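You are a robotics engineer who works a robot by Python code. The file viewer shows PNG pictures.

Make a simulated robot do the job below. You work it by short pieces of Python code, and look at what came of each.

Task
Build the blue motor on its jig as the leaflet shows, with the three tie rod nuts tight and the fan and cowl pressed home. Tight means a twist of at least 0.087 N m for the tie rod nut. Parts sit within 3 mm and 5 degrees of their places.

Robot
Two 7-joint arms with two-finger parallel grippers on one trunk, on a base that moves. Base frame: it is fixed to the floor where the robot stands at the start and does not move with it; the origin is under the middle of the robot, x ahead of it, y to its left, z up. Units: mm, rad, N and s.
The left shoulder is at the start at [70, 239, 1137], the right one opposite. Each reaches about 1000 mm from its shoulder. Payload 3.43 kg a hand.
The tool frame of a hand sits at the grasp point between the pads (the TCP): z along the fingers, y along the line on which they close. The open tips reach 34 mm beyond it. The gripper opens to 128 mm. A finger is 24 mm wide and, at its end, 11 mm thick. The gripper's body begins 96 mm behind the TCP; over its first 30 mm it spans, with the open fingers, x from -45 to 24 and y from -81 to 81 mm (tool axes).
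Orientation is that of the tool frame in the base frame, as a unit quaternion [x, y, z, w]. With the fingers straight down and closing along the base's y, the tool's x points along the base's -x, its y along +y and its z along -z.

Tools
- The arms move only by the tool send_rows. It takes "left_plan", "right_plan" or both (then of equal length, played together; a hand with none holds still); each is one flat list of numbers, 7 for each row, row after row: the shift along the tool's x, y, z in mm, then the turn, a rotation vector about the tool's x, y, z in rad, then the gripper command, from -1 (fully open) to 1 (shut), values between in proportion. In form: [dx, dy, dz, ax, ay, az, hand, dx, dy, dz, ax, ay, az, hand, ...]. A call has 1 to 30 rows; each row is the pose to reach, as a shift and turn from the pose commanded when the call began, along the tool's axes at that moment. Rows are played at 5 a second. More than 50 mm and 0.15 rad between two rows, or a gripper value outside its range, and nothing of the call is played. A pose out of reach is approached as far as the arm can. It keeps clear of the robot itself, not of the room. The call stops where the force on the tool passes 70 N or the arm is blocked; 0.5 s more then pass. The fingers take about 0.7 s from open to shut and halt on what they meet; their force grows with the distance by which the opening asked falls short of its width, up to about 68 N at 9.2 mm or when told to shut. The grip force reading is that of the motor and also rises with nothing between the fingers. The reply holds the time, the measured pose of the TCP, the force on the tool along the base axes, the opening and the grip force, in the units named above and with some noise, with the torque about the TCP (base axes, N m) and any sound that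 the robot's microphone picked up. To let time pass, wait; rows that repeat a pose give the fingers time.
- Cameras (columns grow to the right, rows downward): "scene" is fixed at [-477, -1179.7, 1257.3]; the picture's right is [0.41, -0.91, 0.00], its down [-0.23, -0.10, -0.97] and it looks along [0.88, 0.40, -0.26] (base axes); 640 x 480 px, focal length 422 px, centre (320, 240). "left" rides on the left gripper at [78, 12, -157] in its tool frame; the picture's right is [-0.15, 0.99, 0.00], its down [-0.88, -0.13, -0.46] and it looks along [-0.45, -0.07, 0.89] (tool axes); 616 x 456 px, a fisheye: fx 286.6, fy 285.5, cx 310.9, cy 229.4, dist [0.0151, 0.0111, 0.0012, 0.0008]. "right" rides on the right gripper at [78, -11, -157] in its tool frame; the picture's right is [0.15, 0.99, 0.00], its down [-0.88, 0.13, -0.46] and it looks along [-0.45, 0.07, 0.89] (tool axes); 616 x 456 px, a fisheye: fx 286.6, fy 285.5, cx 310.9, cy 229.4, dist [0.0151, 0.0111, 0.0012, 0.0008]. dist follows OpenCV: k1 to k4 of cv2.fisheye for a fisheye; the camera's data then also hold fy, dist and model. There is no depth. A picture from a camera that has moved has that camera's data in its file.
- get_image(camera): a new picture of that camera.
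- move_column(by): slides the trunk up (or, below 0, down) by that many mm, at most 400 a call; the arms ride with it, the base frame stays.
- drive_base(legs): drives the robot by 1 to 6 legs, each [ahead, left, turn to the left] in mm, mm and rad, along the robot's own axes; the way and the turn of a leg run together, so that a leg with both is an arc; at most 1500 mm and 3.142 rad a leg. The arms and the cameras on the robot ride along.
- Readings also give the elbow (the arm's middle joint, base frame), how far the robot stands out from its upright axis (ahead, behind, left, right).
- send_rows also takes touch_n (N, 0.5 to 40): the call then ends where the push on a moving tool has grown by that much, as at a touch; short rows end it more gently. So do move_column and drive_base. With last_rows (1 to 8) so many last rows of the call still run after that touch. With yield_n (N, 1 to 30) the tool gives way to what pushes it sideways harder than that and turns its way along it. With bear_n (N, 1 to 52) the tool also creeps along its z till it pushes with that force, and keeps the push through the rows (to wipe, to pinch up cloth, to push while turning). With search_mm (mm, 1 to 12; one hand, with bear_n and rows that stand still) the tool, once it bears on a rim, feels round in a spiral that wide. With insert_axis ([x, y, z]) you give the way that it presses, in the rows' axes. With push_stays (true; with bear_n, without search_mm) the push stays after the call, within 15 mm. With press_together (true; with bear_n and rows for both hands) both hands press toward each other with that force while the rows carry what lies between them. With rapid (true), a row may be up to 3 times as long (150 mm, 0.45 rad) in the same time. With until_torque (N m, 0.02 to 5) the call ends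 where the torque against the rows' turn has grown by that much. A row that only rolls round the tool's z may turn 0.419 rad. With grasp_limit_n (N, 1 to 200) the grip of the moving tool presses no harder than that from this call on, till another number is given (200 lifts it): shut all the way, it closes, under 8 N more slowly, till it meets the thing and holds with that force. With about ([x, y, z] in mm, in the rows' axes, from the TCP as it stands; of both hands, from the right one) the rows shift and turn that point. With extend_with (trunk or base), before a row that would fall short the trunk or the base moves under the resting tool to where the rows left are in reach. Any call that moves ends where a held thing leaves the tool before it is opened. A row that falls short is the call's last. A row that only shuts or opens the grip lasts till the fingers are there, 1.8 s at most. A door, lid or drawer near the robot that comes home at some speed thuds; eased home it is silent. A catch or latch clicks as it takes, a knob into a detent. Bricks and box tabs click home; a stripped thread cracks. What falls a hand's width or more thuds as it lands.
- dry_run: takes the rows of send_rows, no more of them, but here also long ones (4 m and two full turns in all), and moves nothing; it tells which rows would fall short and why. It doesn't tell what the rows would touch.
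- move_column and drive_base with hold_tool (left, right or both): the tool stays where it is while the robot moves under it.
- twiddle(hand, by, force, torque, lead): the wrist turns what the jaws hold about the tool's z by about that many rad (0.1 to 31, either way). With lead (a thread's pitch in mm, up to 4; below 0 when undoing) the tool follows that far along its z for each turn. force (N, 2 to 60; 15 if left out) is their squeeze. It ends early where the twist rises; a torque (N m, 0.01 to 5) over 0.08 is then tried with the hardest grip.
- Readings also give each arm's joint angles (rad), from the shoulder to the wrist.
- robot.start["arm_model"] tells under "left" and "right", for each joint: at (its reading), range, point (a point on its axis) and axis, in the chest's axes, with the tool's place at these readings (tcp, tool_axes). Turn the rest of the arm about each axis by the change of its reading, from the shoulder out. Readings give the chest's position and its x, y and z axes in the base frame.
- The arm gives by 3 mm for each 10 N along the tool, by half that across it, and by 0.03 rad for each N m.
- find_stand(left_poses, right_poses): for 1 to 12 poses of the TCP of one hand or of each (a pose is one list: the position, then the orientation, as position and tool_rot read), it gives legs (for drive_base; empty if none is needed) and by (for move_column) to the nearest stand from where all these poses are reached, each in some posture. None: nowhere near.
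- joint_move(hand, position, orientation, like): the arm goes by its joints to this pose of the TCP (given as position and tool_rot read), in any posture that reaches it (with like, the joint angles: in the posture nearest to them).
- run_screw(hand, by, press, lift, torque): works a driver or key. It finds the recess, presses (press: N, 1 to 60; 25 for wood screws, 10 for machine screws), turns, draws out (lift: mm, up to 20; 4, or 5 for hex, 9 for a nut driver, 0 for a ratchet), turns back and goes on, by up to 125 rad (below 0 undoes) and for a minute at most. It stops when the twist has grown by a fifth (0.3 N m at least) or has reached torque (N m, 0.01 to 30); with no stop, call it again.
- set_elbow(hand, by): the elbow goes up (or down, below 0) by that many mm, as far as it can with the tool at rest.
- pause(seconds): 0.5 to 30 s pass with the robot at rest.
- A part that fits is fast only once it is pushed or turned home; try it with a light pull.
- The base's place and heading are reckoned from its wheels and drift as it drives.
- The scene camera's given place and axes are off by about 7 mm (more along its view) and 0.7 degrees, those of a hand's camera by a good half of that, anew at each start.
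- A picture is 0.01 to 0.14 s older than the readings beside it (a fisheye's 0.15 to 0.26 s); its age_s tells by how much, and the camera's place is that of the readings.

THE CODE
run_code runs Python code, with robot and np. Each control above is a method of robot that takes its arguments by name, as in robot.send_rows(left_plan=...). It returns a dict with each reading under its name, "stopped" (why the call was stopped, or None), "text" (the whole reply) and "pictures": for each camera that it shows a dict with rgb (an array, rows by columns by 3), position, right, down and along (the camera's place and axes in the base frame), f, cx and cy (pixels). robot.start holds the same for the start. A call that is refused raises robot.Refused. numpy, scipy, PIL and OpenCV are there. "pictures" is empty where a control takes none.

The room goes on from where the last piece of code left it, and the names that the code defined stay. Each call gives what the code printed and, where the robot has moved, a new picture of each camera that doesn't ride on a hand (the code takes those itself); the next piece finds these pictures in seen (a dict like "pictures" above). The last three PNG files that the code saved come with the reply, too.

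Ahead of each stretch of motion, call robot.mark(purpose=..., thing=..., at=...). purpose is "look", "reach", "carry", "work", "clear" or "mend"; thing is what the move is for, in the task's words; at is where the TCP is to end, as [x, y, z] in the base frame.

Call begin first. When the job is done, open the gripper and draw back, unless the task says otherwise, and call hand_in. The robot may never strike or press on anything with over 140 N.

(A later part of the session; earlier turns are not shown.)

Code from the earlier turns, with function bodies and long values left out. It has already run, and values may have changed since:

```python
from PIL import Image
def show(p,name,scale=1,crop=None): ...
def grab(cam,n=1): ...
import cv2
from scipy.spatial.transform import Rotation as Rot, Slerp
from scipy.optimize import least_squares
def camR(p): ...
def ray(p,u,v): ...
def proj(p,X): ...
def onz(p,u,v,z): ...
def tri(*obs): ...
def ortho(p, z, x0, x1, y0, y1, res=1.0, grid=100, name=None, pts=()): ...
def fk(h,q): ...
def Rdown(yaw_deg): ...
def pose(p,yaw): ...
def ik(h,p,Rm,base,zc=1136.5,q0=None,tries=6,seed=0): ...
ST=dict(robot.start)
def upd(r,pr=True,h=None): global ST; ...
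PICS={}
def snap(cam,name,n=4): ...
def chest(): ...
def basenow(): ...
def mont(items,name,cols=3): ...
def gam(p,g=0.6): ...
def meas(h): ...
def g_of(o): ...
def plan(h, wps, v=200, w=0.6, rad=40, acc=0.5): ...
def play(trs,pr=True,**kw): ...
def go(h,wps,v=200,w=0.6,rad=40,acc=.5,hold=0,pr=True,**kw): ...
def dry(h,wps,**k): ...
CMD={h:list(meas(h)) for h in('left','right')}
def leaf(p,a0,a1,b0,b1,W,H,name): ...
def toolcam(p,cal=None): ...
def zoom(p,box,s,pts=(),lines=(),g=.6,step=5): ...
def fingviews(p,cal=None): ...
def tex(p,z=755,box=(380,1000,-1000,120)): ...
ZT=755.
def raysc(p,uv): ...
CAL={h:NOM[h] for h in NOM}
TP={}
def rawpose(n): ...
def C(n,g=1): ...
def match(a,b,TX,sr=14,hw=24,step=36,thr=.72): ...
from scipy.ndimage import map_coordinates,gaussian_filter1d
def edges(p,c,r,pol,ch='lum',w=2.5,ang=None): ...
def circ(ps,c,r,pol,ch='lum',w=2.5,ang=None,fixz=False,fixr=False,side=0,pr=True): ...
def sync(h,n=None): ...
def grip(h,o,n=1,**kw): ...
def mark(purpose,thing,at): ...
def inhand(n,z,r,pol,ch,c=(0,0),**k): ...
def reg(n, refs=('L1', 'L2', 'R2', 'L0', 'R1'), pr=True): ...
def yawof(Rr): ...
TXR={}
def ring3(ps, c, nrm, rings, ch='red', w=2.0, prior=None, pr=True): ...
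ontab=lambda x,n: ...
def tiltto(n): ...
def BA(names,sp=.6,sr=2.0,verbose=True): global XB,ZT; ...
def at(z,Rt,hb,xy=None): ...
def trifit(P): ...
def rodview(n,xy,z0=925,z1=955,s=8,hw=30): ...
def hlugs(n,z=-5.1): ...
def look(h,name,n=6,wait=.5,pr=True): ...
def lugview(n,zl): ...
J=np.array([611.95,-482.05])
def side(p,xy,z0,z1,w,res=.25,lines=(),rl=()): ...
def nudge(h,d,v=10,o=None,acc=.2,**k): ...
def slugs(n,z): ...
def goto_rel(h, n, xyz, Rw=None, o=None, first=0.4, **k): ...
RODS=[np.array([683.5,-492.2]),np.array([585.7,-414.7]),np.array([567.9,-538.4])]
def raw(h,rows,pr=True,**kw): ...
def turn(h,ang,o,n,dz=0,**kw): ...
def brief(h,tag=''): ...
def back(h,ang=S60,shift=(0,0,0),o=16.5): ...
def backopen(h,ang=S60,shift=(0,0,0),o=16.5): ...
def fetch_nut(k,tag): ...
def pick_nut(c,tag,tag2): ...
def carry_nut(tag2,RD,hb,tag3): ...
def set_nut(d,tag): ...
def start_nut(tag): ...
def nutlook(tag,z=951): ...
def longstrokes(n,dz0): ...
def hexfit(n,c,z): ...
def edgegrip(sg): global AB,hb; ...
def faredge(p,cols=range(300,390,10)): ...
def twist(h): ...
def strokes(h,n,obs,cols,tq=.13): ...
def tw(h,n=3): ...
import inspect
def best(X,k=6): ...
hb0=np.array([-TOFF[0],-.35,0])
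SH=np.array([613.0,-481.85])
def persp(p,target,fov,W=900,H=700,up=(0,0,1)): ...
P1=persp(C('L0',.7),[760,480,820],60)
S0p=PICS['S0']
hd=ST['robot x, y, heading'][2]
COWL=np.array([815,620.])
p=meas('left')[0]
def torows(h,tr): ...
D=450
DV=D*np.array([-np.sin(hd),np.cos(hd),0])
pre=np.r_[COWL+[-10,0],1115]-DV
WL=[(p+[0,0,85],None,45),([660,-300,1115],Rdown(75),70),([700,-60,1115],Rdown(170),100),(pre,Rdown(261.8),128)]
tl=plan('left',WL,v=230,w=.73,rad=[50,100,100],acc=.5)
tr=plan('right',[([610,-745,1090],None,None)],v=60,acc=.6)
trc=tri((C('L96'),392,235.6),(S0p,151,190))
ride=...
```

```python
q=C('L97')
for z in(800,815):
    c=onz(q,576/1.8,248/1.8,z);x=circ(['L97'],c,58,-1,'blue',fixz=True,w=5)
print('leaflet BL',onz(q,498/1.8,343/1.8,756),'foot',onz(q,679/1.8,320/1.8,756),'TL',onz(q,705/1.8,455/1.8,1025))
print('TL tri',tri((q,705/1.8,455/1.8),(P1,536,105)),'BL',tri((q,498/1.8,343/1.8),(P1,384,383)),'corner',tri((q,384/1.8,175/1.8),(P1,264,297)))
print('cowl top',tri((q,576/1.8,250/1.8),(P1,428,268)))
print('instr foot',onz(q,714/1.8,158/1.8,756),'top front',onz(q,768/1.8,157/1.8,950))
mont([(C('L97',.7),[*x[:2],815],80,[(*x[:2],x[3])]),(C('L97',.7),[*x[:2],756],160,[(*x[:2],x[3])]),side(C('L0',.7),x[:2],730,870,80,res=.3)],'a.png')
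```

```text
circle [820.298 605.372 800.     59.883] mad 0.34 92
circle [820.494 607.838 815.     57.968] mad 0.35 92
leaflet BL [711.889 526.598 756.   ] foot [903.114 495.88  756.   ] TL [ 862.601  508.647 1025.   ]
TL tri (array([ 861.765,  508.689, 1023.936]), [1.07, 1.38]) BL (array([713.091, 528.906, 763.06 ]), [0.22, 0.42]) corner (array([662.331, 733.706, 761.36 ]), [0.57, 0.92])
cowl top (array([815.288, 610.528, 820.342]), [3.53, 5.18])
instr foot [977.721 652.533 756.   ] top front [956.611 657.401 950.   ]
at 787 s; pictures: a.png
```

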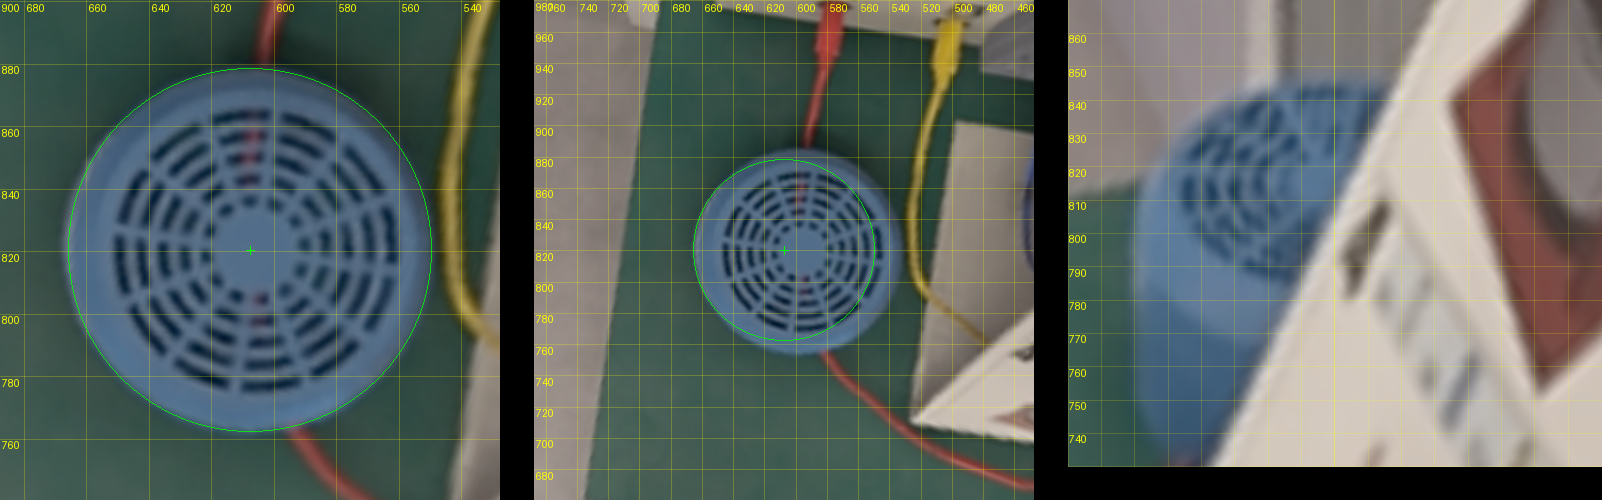

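```python
for h in CMD: CMD[h][0]=meas(h)[0]
print(ST['left_elbow'],yawof(CMD['left'][1]),yawof(meas('left')[1]))
COWL=np.array([820.3,606.]);Rc_=CMD['left'][1];tg=at(872,Rc_,hb0,COWL)
mark('reach','cowl',tg)
r=go('left',[(tg+[0,2,120],None,None),(tg,None,None)],v=150,rad=60,acc=.7)
upd(robot.pause(seconds=2),False);snap('left','L98',8);snap('scene','S98',4);print(ST['left_elbow'],rawpose('L98')[0])
show(gam(PICS['L98'],.7),'a.png',1.8);show(PICS['S98'],'b.png',4,crop=(0,90,220,280))
```

```text
[487.6, 695.3, 1256.2] -98.37188733853924 -98.51173440598022
time_s: 789.7 | left_position: [822.4, 606.4, 872.1] | left_tool_rot: [0.758, 0.653, 0.0, 0.001] | left_wrist_force: [0.5, -0.7, -0.1] | left_ft_torque: [0.03, -0.01, 0.01] | left_opening: 126.3 | left_grip_force: 0.1 | left_joint angles: [1.573, 1.297, -1.838, 1.515, -1.557, 1.302, 1.794] | left joints allow a turn about the tool's z of: [4.712, -1.222]
left meas-cmd [ 1.612 -0.509  0.1  ] [-1.513 -1.307 -2.44 ]
[503.0, 693.7, 1197.9] [822.4 606.3 872.4]
at 792 s; pictures: scene, a.png, b.png
```

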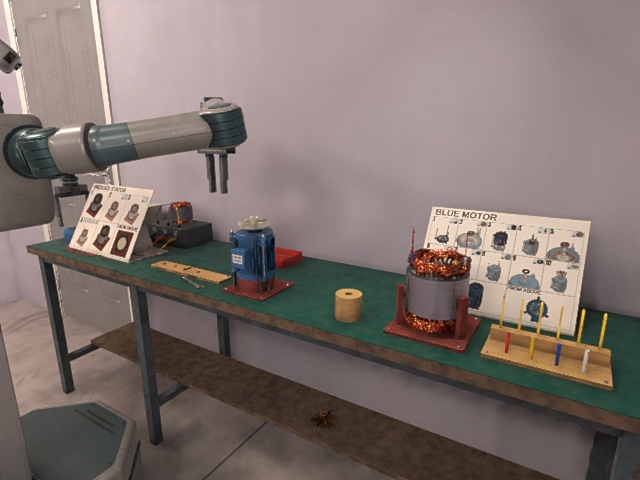

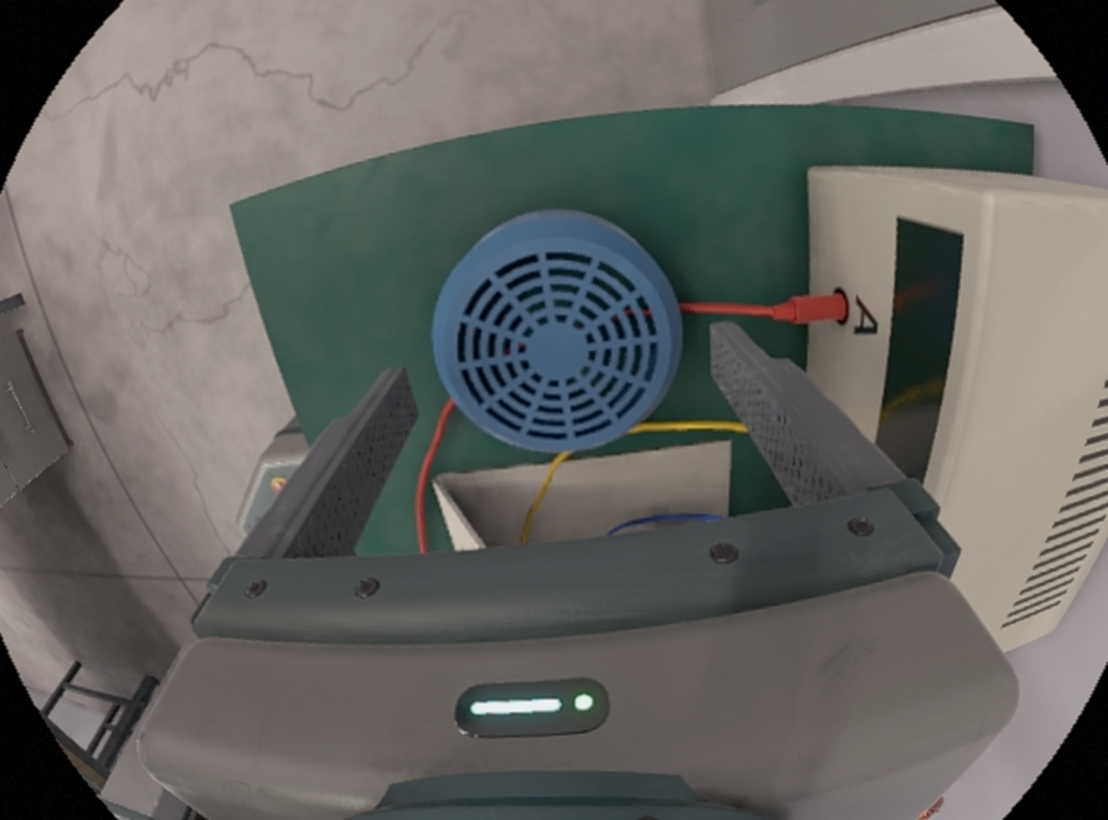

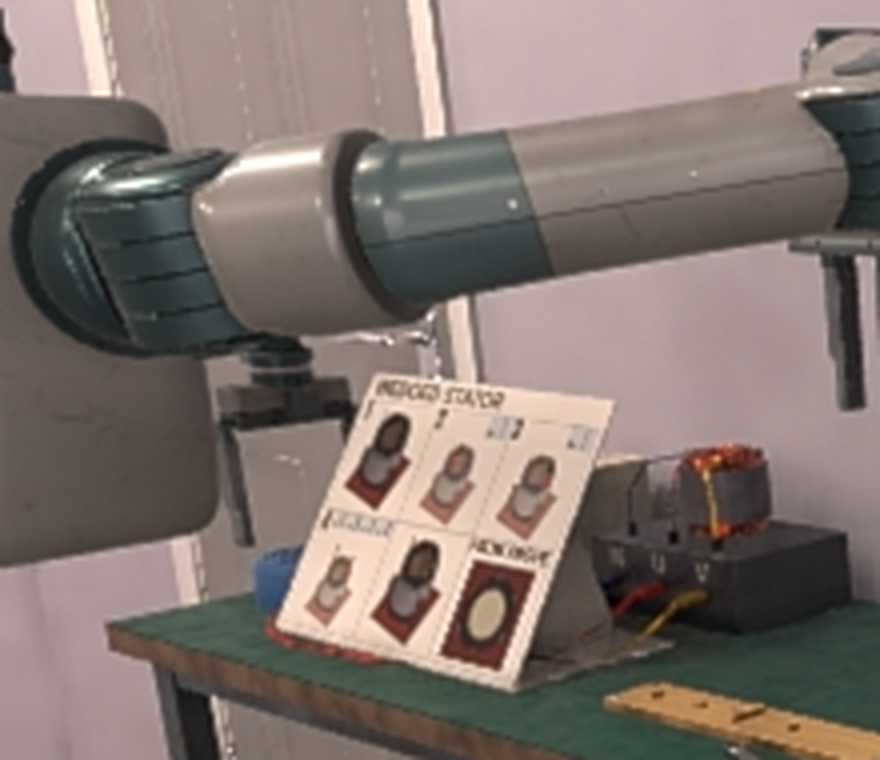

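```python
g1=circ(['L97','L98'],[820.5,607,815],46,1,'blue',w=1.8)
g0=circ(['L97','L98'],g1[:3],14,-1,'blue',w=2)
o1=circ(['L97','L98'],[*g1[:2],803],59,-1,'blue',w=3,side=1)
o0=circ(['L97','L98'],[*g1[:2],757],60,-1,'blue',w=3,ang=np.arange(20,150,3))
# silhouette radius at the two grip sides
for z in(757,780,803):
    for an in(-8,172):
        uv=edges(C('L98'),[*g1[:2],z],60,-1,'blue',12,np.arange(an-6,an+7,3));P=np.array([onz(C('L98'),*u,z) for u in uv]);print(z,an,np.linalg.norm(P[:,:2]-g1[:2],axis=1).mean())
mont([(C('L98',.7),g1[:3],70,[(*g1[:2],g1[3]),(*g1[:2],52),(*g1[:2],60)]),(C('L98',.7),[*g1[:2],o1[2]],70,[(*g1[:2],o1[3])]),(C('L98',.7),[*g1[:2],756],70,[(*g1[:2],o1[3])])],'a.png')
```

```text
circle [820.628 604.975 811.234  45.91 ] mad 0.35 175
circle [820.886 606.067 815.651  13.577] mad 0.44 173
circle [819.805 604.819 800.058  59.318] mad 0.50 116
circle [820.712 604.745 801.354  59.915] mad 0.29 90
757 -8 67.44
757 172 60.000000000000014
780 -8 62.760000000000005
780 172 66.00000000000001
803 -8 60.23999999999999
803 172 59.03999999999998
at 792 s; pictures: a.png
```

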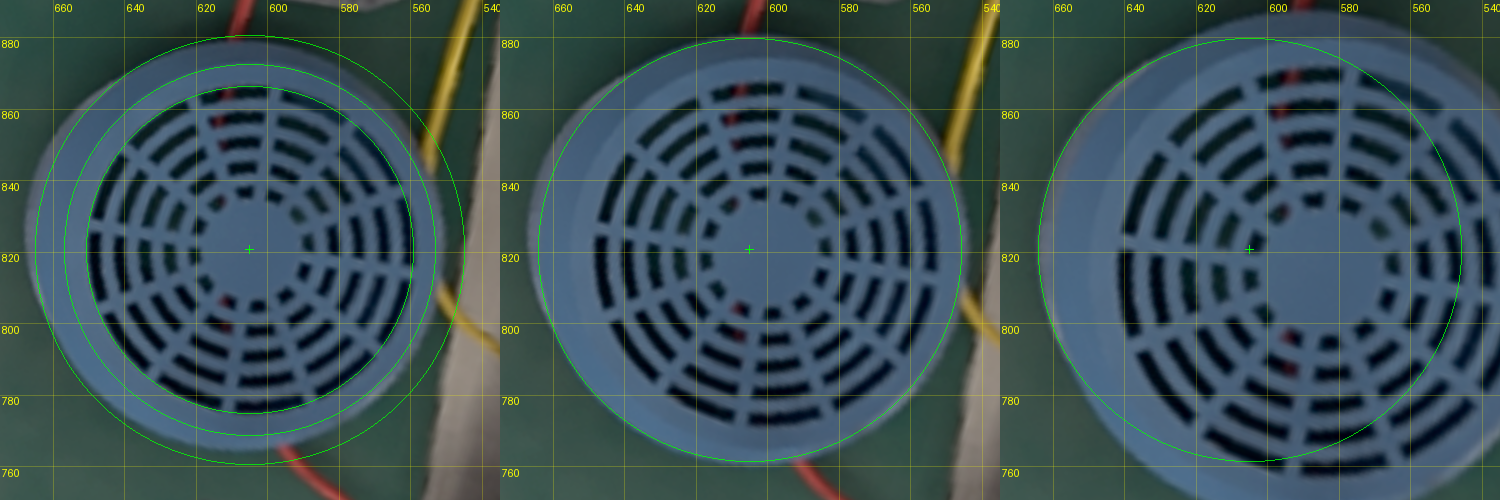

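```python
COWL=np.array([820.6,605.]);TP['L98']=rawpose('L98');tg=at(815,TP['L98'][1],hb0,COWL)
mark('reach','cowl',tg)
r=goto_rel('left','L98',tg,v=40,acc=.4,first=.3,touch_n=6)
if not r['stopped']:
    grip('left',0,pr=False,grasp_limit_n=40);brief('left','grip')
upd(robot.pause(seconds=.5),False);snap('left','L99',8);print(ST['left_mean force'],rawpose('L99')[0])
zc=rawpose('L99')[0][2]-755
a=inhand('L99',zc-56.5,45.9,1,'blue',c=(-1,-.4),w=2)
show(gam(PICS['L99'],.7),'a.png',1.8)
```

```text
time_s: 794.7 | left_position: [819.3, 606.3, 814.3] | left_tool_rot: [0.758, 0.653, 0.0, 0.001] | left_wrist_force: [0.6, 0.1, 0.6] | left_ft_torque: [-0.01, -0.03, 0.0] | left_opening: 126.3 | left_grip_force: 0.1 | left_joint angles: [1.463, 1.265, -1.854, 1.473, -1.567, 1.178, 1.789] | left joints allow a turn about the tool's z of: [4.712, -1.222]
left meas-cmd [-0.177 -0.216 -0.299] [-1.513 -1.307 -2.44 ]
grip t 795.4 [819.3, 606.3, 814.1] yaw -98.5 F [0.5, -0.2, 0.5] T [0.04, -0.06, -0.02] o 121.3 39.9  
[-0.86, -0.41, 0.33] [819.4 606.3 814.1]
circle [-0.808 -0.249  2.6   45.427] mad 0.26 83
at 796 s; pictures: scene, a.png
```

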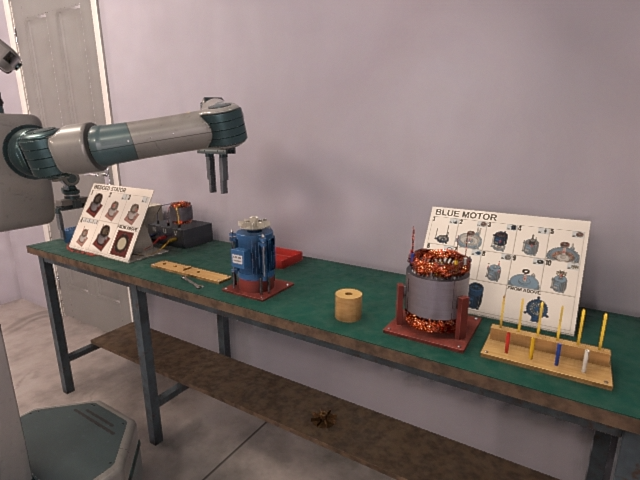

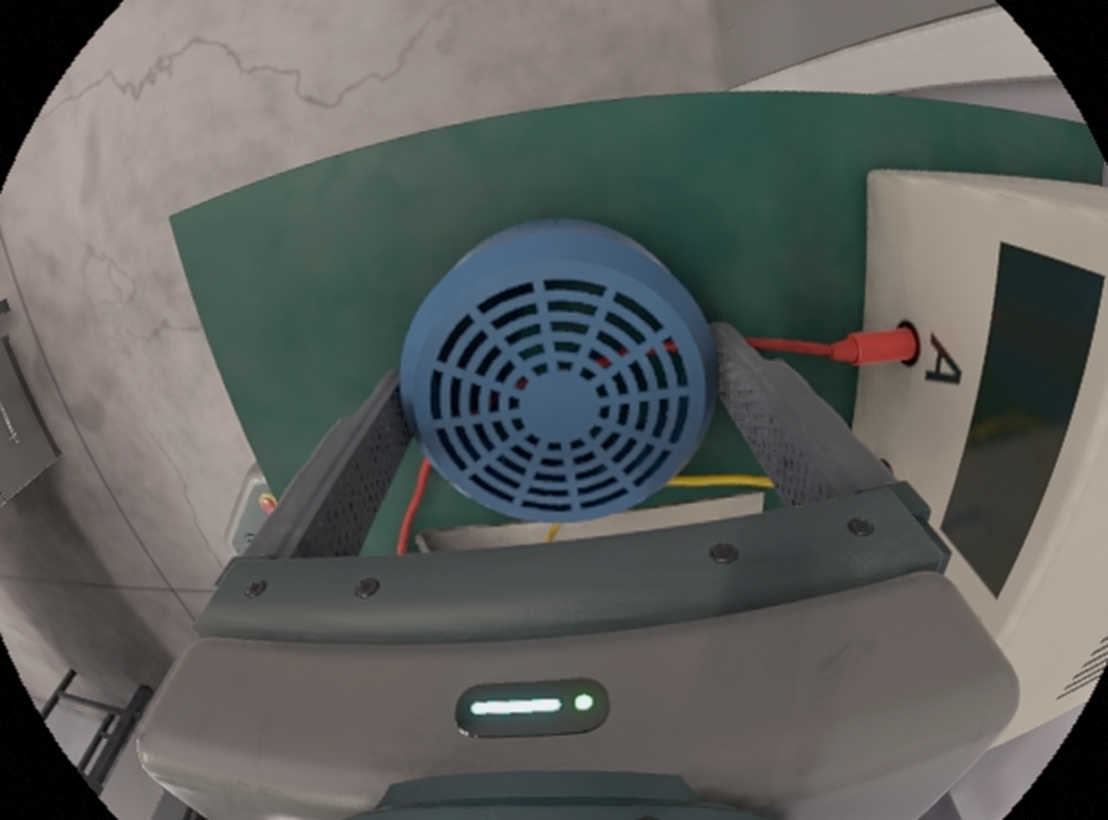

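```python
p=CMD['left'][0]
mark('carry','cowl',[705,620,1090])
r=go('left',[(p+[0,2,200],None,None),([705,620,1090],None,None)],v=170,rad=90,acc=.9)
upd(robot.pause(seconds=.5),False);snap('left','L100',8);print(ST['left_mean force'])
a=inhand('L100',zc-56.5,45.9,1,'blue',c=(-1,-.4),w=2)
show(gam(PICS['L100'],.7),'a.png',1.8)
```

```text
time_s: 799.3 | left_position: [705.5, 620.5, 1088.5] | left_tool_rot: [0.758, 0.653, 0.0, 0.001] | left_wrist_force: [0.1, 0.3, -1.8] | left_ft_torque: [0.0, 0.04, 0.01] | left_opening: 121.3 | left_grip_force: 39.7 | left_joint angles: [1.922, 1.55, -1.588, 1.841, -1.471, 1.885, 1.883] | left joints allow a turn about the tool's z of: [4.887, -1.047]
left meas-cmd [ 0.5  0.5 -1.5] [-1.513 -1.307 -2.44 ]
[0.1, 0.25, -1.79]
circle [-1.086 -0.342  2.6   45.834] mad 0.13 84
at 800 s; pictures: scene, a.png
```

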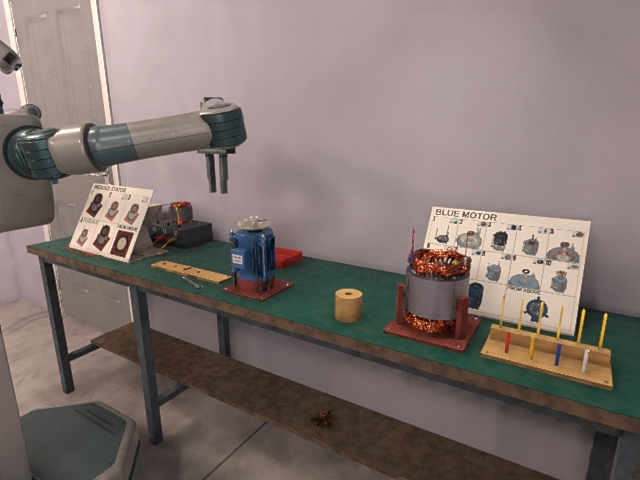

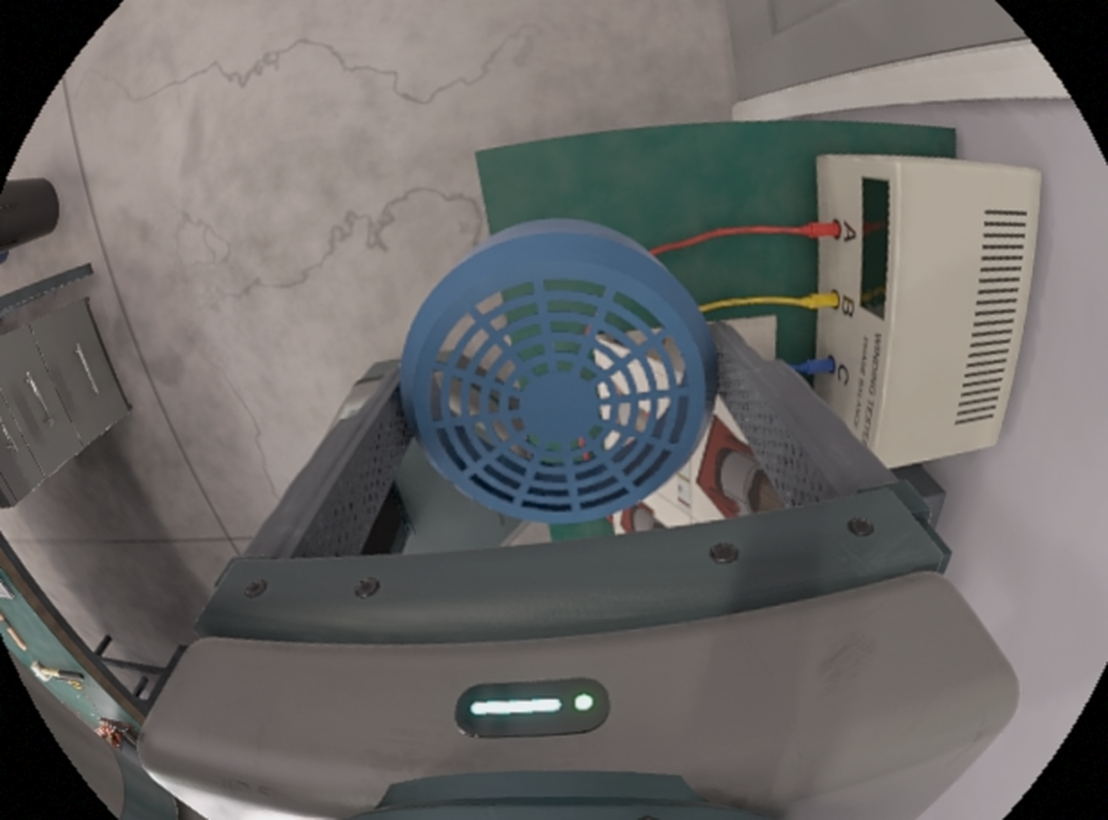

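```python
mark('carry','cowl',[637,180,1090])
b0=np.array(ST['robot x, y, heading'])
upd(robot.drive_base(legs=[[0,-450,0]]))
b1=np.array(ST['robot x, y, heading']);print(b1);ride(b0,b1)
upd(robot.pause(seconds=.5),False)
snap('left','L101',8);snap('right','R101',8);snap('scene','S101',6)
a=inhand('L101',zc-56.5,45.9,1,'blue',c=(-1,-.4),w=2)
mont([(C(n,.7),[*J,946.5],90,[(*J,58)]+[(*r_,5) for r_ in RODS]) for n in('R96','R101')],'a.png')
```

```text
time_s: 802.6 | left_position: [639.2, 179.1, 1087.8] | left_tool_rot: [0.759, 0.651, -0.002, 0.002] | left_wrist_force: [-0.1, 0.4, -1.8] | left_ft_torque: [0.0, -0.01, 0.0] | left_opening: 121.3 | left_grip_force: 40.0 | left_joint angles: [1.922, 1.55, -1.588, 1.84, -1.471, 1.885, 1.883] | right_position: [604.3, -755.4, 1087.7] | right_tool_rot: [0.072, 0.997, 0.001, -0.002] | right_wrist_force: [-0.8, 0.4, 0.5] | right_ft_torque: [-0.02, -0.01, 0.02] | right_opening: 40.0 | right_grip_force: 0.1 | right_joint angles: [1.82, 0.997, -1.567, 1.944, -1.363, 1.719, -2.194]
[ 122.    -347.9     -0.157]
left [ 0.51  -2.252 -2.2  ]
right [-1.582 -0.747 -1.4  ]
circle [-1.057 -0.25   2.6   45.861] mad 0.15 86
at 803 s; pictures: scene, a.png
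```

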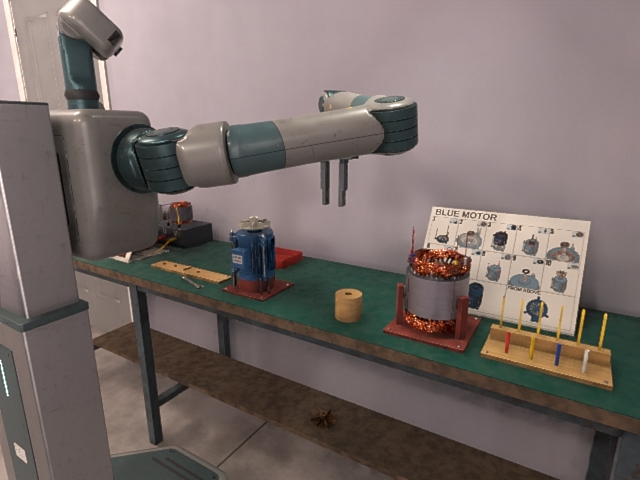

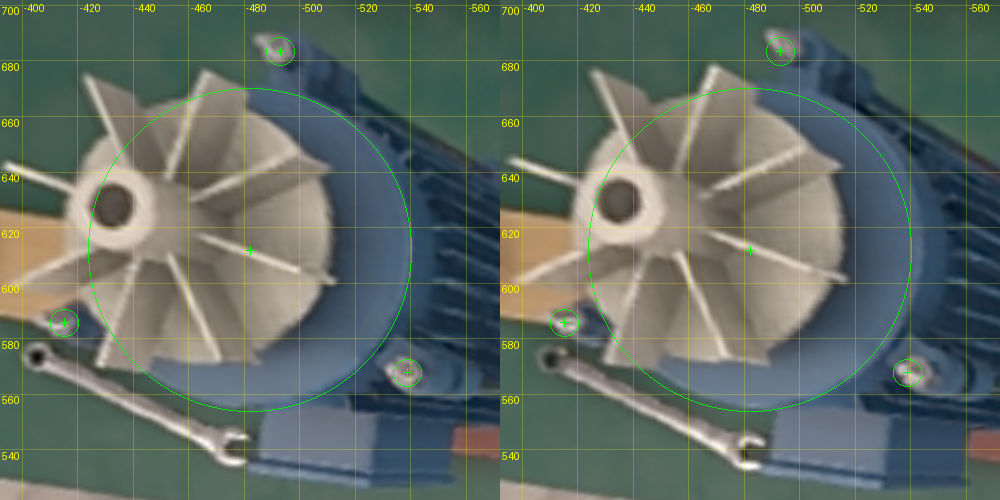

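```python
OFF=[np.zeros(3),Rot.identity()];OLD=set(PICS)-{'R101','L101'}
_rawpose=rawpose if 'OFF' not in inspect.getsource(rawpose) else _rawpose
PIV=np.array([612,-600,0.])
def rawpose(n):
    t,Rt=_rawpose(n)
    if n in OLD: return t,Rt
    return OFF[1].apply(t-PIV)+PIV+OFF[0],OFF[1]*Rt
def reg2(n,refs=('L1','L2','R2','L0','R1'),sr=10,sig=(5,5,1,2,2,10),pr=True):
    TP.pop(n,None);raw=rawpose(n);tc,Rc=CAL[PICS[n]['cam']]
    TXR[n]=tex(C(n),ZT)+(C(n),);Xs=[];Ds=[]
    for k in refs:
        m=match(k,n,TXR,sr=sr,step=30)
        if m is None: continue
        p=TXR[k][2];w=m[0]@camR(p).T;Xs.append(p['position']+w*(ZT-p['position'][2])/w[:,2:]);Ds.append(m[1])
    del TXR[n];X=np.concatenate(Xs);D=np.concatenate(Ds)
    def f(x):
        Rt=Rot.from_rotvec(x[3:]*1e-3)*raw[1];d=(Rt*Rc).inv().apply(X-raw[0]-x[:3]-Rt.apply(tc));d/=np.linalg.norm(d,axis=1,keepdims=True)
        e=(d-D)*286/.5;return np.r_[(e/(1+(e**2).sum(1,keepdims=True)/2)**.35).ravel(),x/sig]
    s=least_squares(f,np.zeros(6));x=s.x;TP[n]=(raw[0]+x[:3],Rot.from_rotvec(x[3:]*1e-3)*raw[1])
    if pr: print(n,'reg',len(X),x,'rms px %.2f'%(s.fun[:-6].std()*.5),'pos',TP[n][0],'tilt',TP[n][1].apply([0,0,1000])[:2],'yaw %.2f'%yawof(TP[n][1]))
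    return x
x=reg2('R101')
Rz=Rot.from_euler('z',x[5]*1e-3);t=_rawpose('R101')[0];d=TP['R101'][0]-(Rz.apply(t-PIV)+PIV);d[2]=0;OFF=[d-[-.6,.5,0],Rz];print(OFF[0])
reg('R101')
for n in('R96','R101'):
    circ([n],[*J,946.5],57.5,-1,'blue',fixz=True,side=-1,w=2.5);circ([n],[*SH,992.4],6.9,1,'lum',fixz=True,w=2)
mont([(C(n,.7),[*J,946.5],90,[(*J,58)]+[(*r_,5) for r_ in RODS]) for n in('R96','R101')],'a.png')
```

```text
R101 reg 619 [ 0.578  5.925 -2.659 -0.223  0.207  2.987] rms px 0.20 pos [ 604.878 -750.175 1086.441] tilt [-4.616  1.343] yaw -8.14
[0.712 5.447 0.   ]
R101 reg 609 [-0.257  0.621 -2.257 -0.474  1.4   -0.015] rms px 0.20 pos [ 605.221 -750.054 1086.843] tilt [-5.809  1.092] yaw -8.15
circle [ 612.986 -483.099  946.5     58.385] mad 0.73 59
circle [ 613.419 -480.839  992.4      6.974] mad 0.14 92
circle [ 613.173 -481.866  946.5     58.577] mad 0.48 52
circle [ 613.344 -480.656  992.4      6.87 ] mad 0.07 92
at 803 s; pictures: a.png
```

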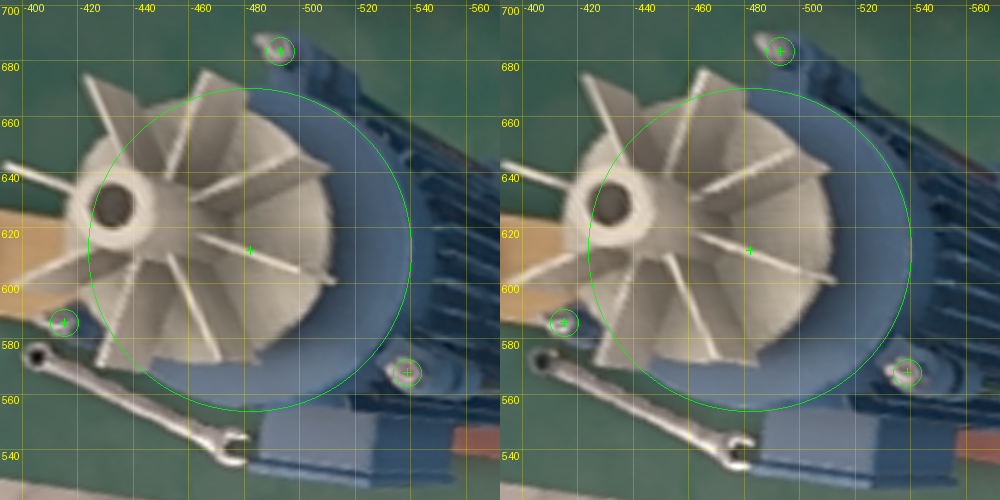

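```python
tc=toolcam(PICS['L99'],CAL);an=np.radians(np.arange(0,360,.5));v=0
for rr in(29,36.5,44):
    uv=proj(tc,np.stack([-.8+rr*np.cos(an),-.3+rr*np.sin(an),np.full_like(an,2.6)],-1));v=v+map_coordinates(PICS['L99']['rgb'][...,2].astype(float),[uv[:,1],uv[:,0]],order=1)
ph=np.degrees(np.angle((v*np.exp(12j*an)).sum()))/12;print('spoke angle in tool',ph,[ (k,round(abs((v*np.exp(1j*k*an)).sum()))) for k in(10,11,12,13)])
I1=zoom(PICS['R3'],(222,36,266,84),18,g=.6).rotate(180);I2=zoom(PICS['R3'],(300,0,350,50),17,g=.45).rotate(180)
# unrolled wall of the cowl
ims=[]
for n in('L99','L100','L101'):
    tc=toolcam(gam(PICS[n],.6),CAL);A_,Z_=np.meshgrid(np.radians(np.arange(-70,70,.16)),np.arange(0,75,.3));uv=proj(tc,np.stack([-1+61*np.cos(A_),-.3+61*np.sin(A_),Z_],-1)).astype(np.float32);ims.append(cv2.remap(tc['rgb'],uv[...,0],uv[...,1],cv2.INTER_CUBIC))
mont([I1,I2],'a.png');Image.fromarray(np.concatenate(ims)).save('b.png')
```

```text
spoke angle in tool -0.05451395780246831 [(10, 1256), (11, 4157), (12, 26955), (13, 1381)]
at 803 s; pictures: a.png, b.png
```

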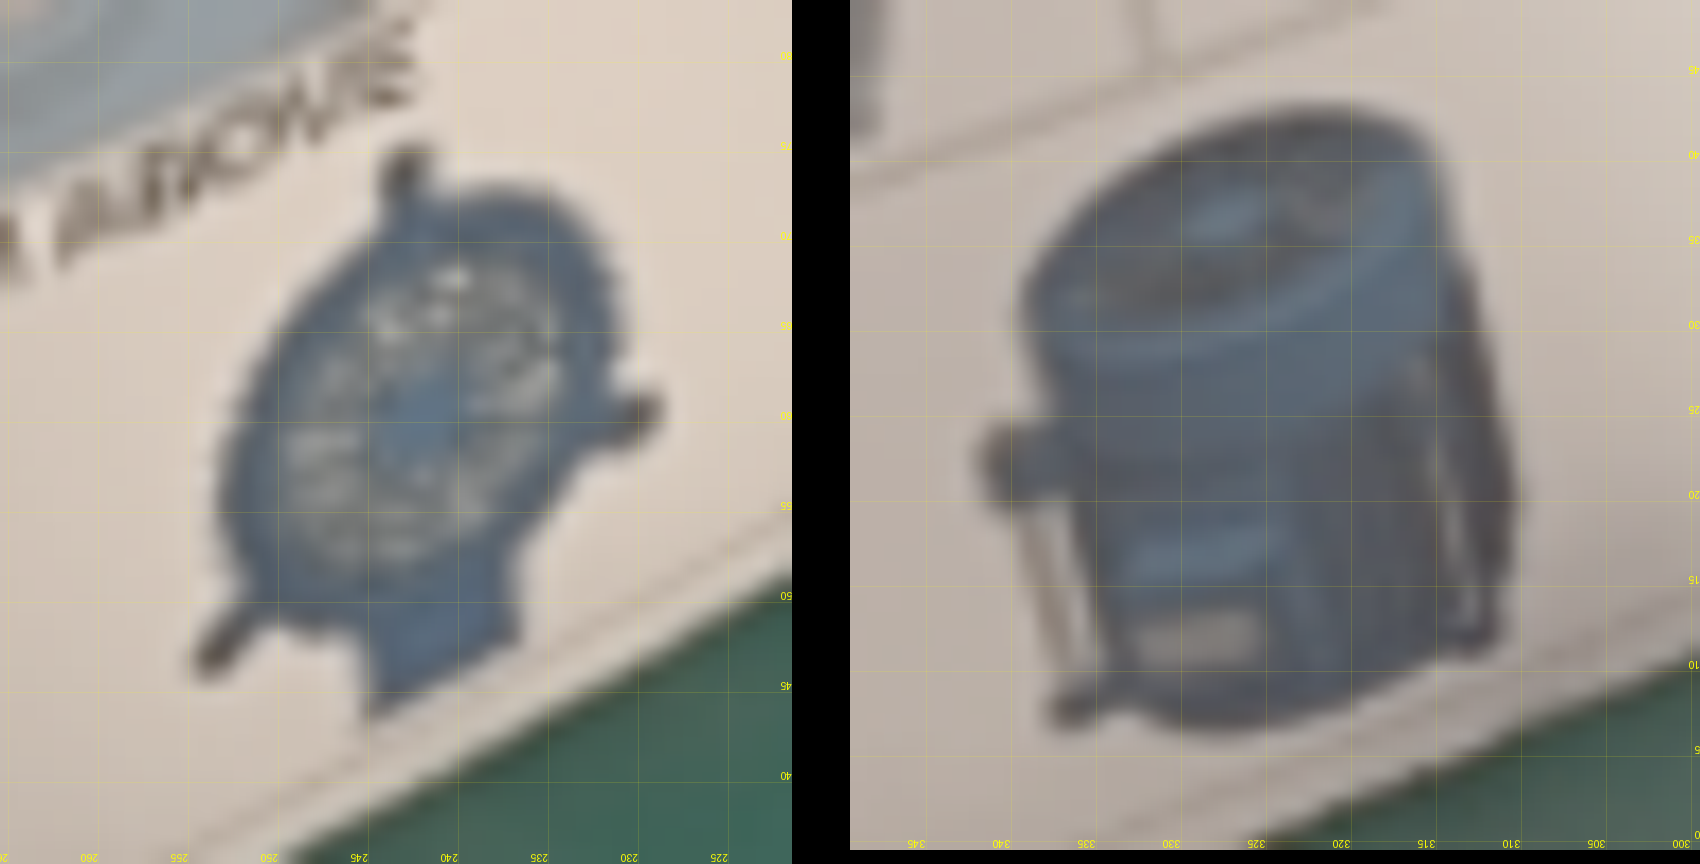

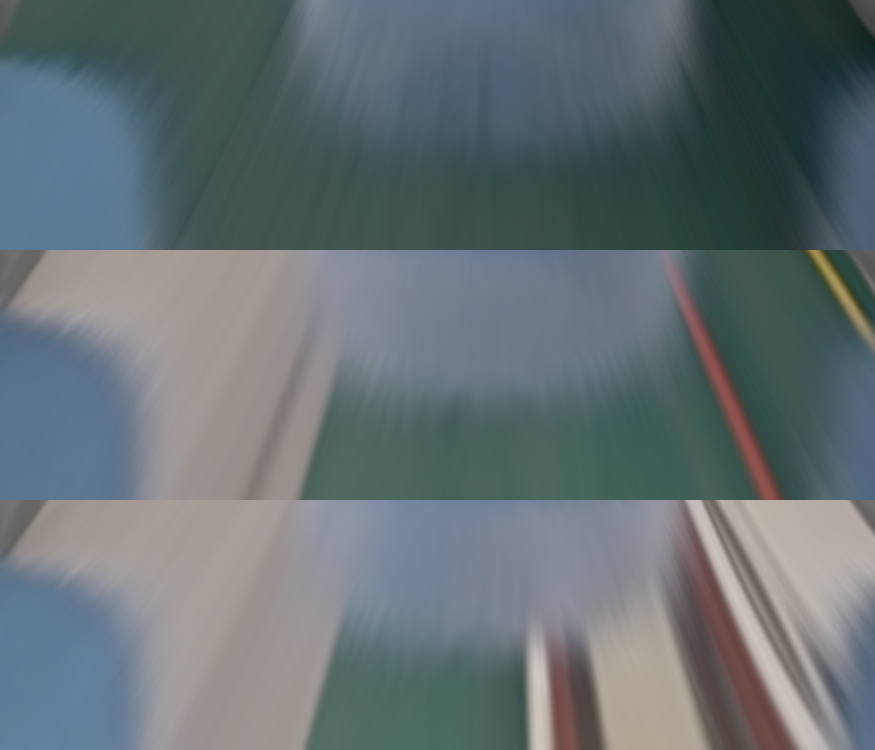

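```python
def odo(v): return OFF[1].inv().apply(np.array(v,float)-PIV-OFF[0])+PIV
for h in CMD: CMD[h][0]=meas(h)[0]
print(yawof(CMD['left'][1]),yawof(meas('left')[1]))
Rk=Rdown(141.7);hc=np.array([-1,-.3,0]);MC=np.array([612.9,-481.9]);tg=odo(at(1022,Rk,hc,MC));print(tg)
W=[([625,-150,1090],Rdown(205),None),(tg+[0,0,66],Rk,None),(tg,Rk,None)]
dry('left',W,v=220,rad=[150,18])
mark('carry','cowl',tg)
t1=plan('left',W,v=210,w=.6,rad=[150,18],acc=1.3)
r=play({'left':t1})
look('left','L102',wait=2,n=8);look('right','R102',n=8,wait=0);snap('scene','S102',8)
a=inhand('L102',zc-56.5,45.9,1,'blue',c=(-1,-.4),w=2)
show(gam(PICS['L102'],.7),'a.png',3,crop=(160,60,460,330));show(gam(PICS['R102'],.7),'b.png',4,crop=(420,70,616,280))
```

```text
-98.54377467707847 -98.76013836428336
[ 613.121 -488.205 1022.   ]
22 every row is in reach
time_s: 809.4 | left_position: [610.4, -489.3, 1023.6] | left_tool_rot: [0.943, -0.332, 0.0, 0.002] | left_wrist_force: [0.0, -0.5, -2.9] | left_ft_torque: [0.03, -0.02, -0.01] | left_opening: 121.3 | left_grip_force: 39.6 | left_joint angles: [1.695, 0.171, -1.56, 1.822, -1.449, 1.566, 1.134] | left joints allow a turn about the tool's z of: [4.014, -1.92]
left meas-cmd [-2.721 -1.095  1.6  ] [-3.78   1.313 -8.571]
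L102 reg 428 [ 0.383  0.54  -0.515  0.971 -1.193  1.563] rms px 0.21 pos [ 611.164 -483.319 1023.185] tilt [-0.438 -2.321] yaw 141.47
  F [-0.08, -0.04, -1.85] [0.6, -0.4, -1.8] T [0.02, -0.01, 0.0] open 121.3
R102 reg 455 [ 0.233  0.956 -0.604  0.792  0.159  0.299] rms px 0.21 pos [ 604.718 -751.822 1085.896] tilt [-4.303  3.092] yaw -8.14
  F [0.13, -0.01, 0.16] [-0.1, 0.0, 0.8] T [0.01, -0.03, 0.02] open 40.0
circle [-1.242 -0.302  2.6   45.856] mad 0.14 88
at 811 s; pictures: scene, a.png, b.png
```

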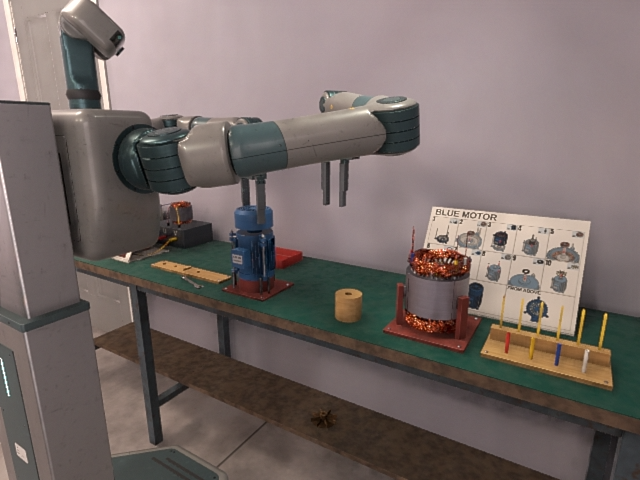

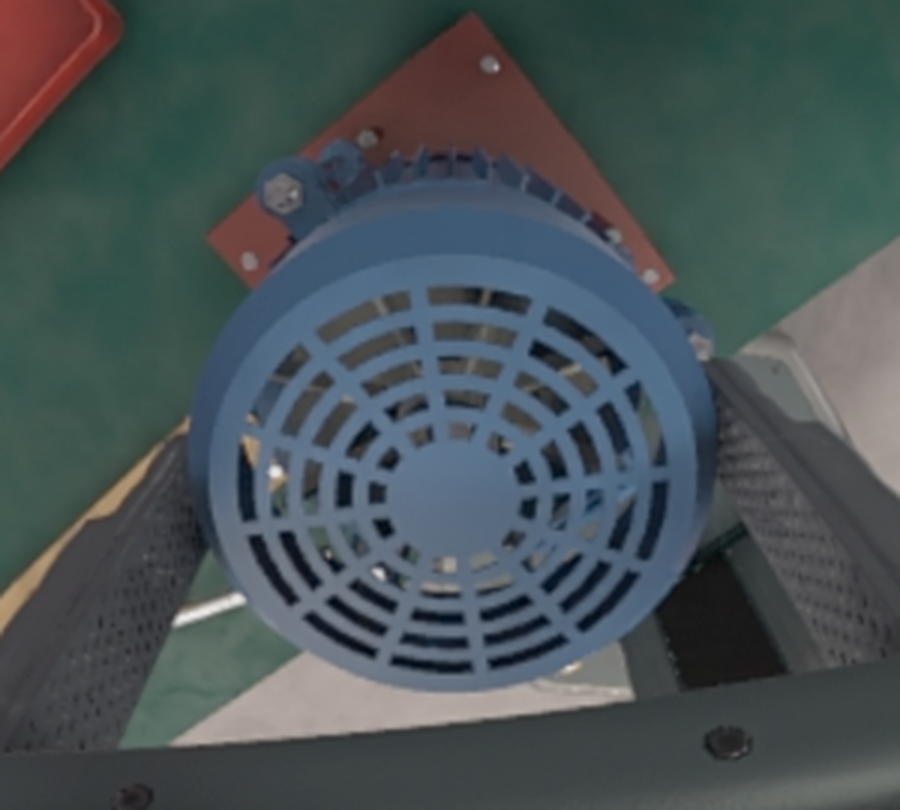

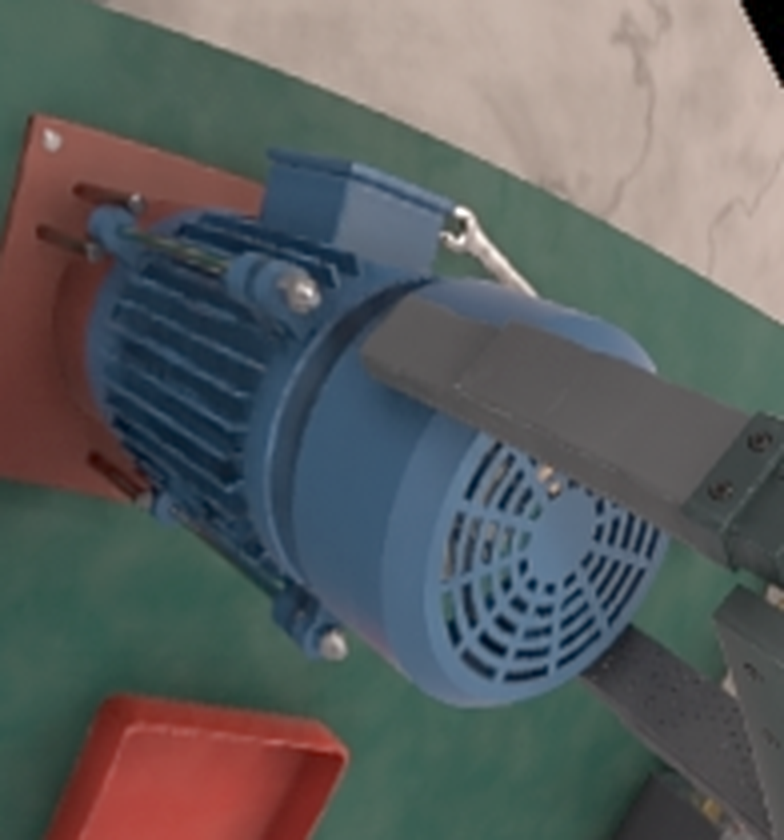

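```python
T_,R_=TP['L102'];top=T_+R_.apply([-1.2,-.3,2.6]);bot=T_+R_.apply([-1.2,-.3,59]);print(top,bot)
g1=circ(['L102','R102'],top,45.9,1,'blue',w=1.8)
g2=circ(['L102','R102'],top,52.5,-1,'blue',w=1.8)
ring3(['L102','R102'],g2[:3],[0,0,1],[(g2[3],-1)],ch='blue',w=1.5)
for n in('L99','L100','L101','L102'):
    ring3([toolcam(PICS[n],CAL)],[-1,-.3,2],[0,0,1],[(g2[3],-1)],ch='blue',w=1.5)
print('rim');circ(['R102'],bot,60,-1,'blue',w=3,fixz=True,fixr=True,ang=np.arange(-120,-40,2))
print('shield');circ(['R102'],[*MC,946.5],58,-1,'blue',w=2,fixz=True,fixr=True,ang=np.arange(-120,-40,2))
print(hexfit('L102',RODS[0],946.5))
mont([side(C('R102',.6),MC,860,1030,85,res=.22),side(gam(PICS['S102'],.7),MC,860,1030,85,res=.22)],'a.png')
```

```text
[ 610.411 -482.342 1020.583] [ 610.387 -482.473  964.183]
circle [ 611.182 -483.049 1022.176   45.596] mad 0.36 153
circle [ 611.179 -483.291 1022.849   51.49 ] mad 0.33 153
ring [ 611.107 -483.353 1022.748] [-0.006 -0.003  1.   ] tilt 0.4 mad 0.30
ring [-0.059 -0.261 -0.401] [ 0.02  -0.002  1.   ] tilt 1.1 mad 0.22
ring [-0.374 -0.061  0.267] [ 0.012 -0.009  1.   ] tilt 0.8 mad 0.15
ring [-0.112 -0.227 -0.066] [0.013 0.007 1.   ] tilt 0.8 mad 0.16
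ring [-0.51  -0.211 -0.632] [0.036 0.005 0.999] tilt 2.1 mad 0.30
rim
circle [ 611.523 -480.563  964.183   60.   ] mad 0.28 41
shield
circle [ 612.384 -484.424  946.5     58.   ] mad 0.64 42
[ 682.525 -492.501    9.61 ]
at 811 s; pictures: a.png
```

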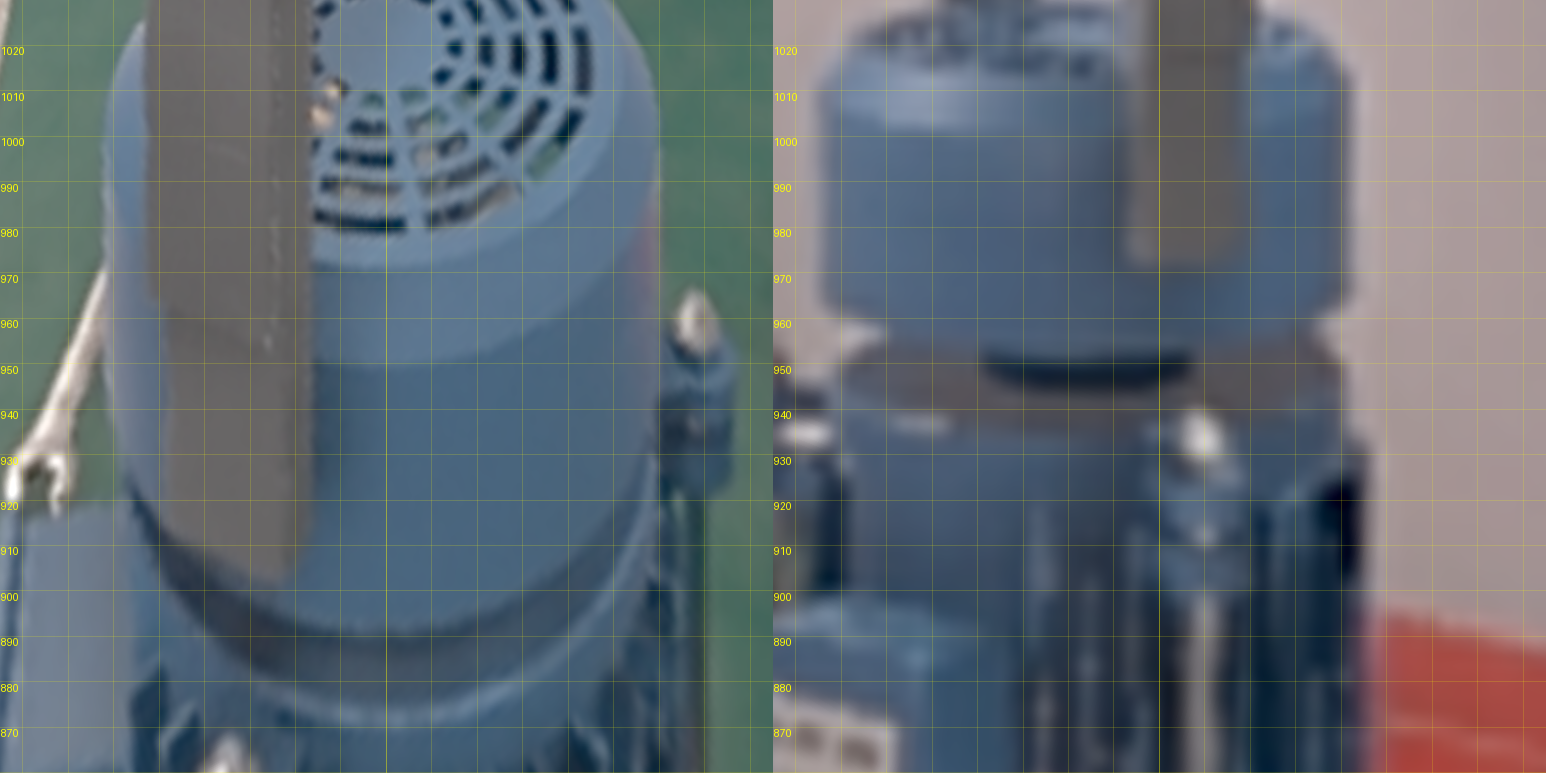

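```python
mark('work','cowl',CMD['left'][0]+[1,1.3,-23])
p=CMD['left'][0]
r=go('left',[(p+[1.1,1.3,-6],None,None),(p+[1.1,1.3,-16],None,None)],v=16,rad=3,acc=.4,touch_n=6,pr=False);brief('left')
r=raw('left',[[0,0,0,0,0,0,0]]*10,bear_n=24,search_mm=3,grasp_limit_n=50)
look('left','L103',wait=.5,n=8);look('right','R103',n=8,wait=0,pr=False);snap('scene','S103',8)
a=inhand('L103',zc-56.5,45.9,1,'blue',c=(-1,-.4),w=2)
T_,R_=TP['L103'];top=T_+R_.apply([-.3,-.3,.4])
ring3(['L103','R103'],top,[0,0,1],[(51.5,-1)],ch='blue',w=1.5)
mont([side(C('R103',.6),MC,860,1030,85,res=.22),side(gam(PICS['S103'],.7),MC,860,1030,85,res=.22)],'a.png');show(gam(PICS['L103'],.7),'b.png',3,crop=(160,60,460,330))
```

```text
t 813.3 [611.3, -487.5, 1007.6] yaw 141.2 F [0.0, -0.1, -0.7] T [0.03, 0.01, 0.01] o 121.3 40.1  
time_s: 815.5 | left_position: [611.1, -488.0, 1001.1] | left_tool_rot: [0.943, -0.332, 0.0, 0.002] | left_wrist_force: [-1.6, 1.8, 0.8] | left_mean force: [0.79, -1.2, 4.44] | left_ft_torque: [-0.29, 0.17, 0.02] | left_opening: 121.3 | left_grip_force: 39.5 | left_joint angles: [1.662, 0.171, -1.585, 1.824, -1.487, 1.545, 1.134] | left joints allow a turn about the tool's z of: [4.014, -1.92] | the left tool went since the first touch: [0.5, -0.6, -0.8] | heard: snap | stopped in row 9 (left hand): it sank and bears again, or is held from two sides; the commanded pose is now the measured one
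L103 reg 427 [ 1.07  -0.487 -1.303  0.588 -2.288  1.742] rms px 0.22 pos [ 612.547 -482.943  999.797] tilt [-0.423 -2.501] yaw 141.48
  F [-1.62, 0.76, 0.39] [-2.9, -0.9, 0.1] T [0.66, -0.37, -0.04] open 121.3
circle [-1.018 -0.254  2.6   45.694] mad 0.15 85
ring [ 612.484 -483.153  999.093] [-0.004 -0.009  1.   ] tilt 0.6 mad 0.31
at 816 s; pictures: scene, a.png, b.png
```

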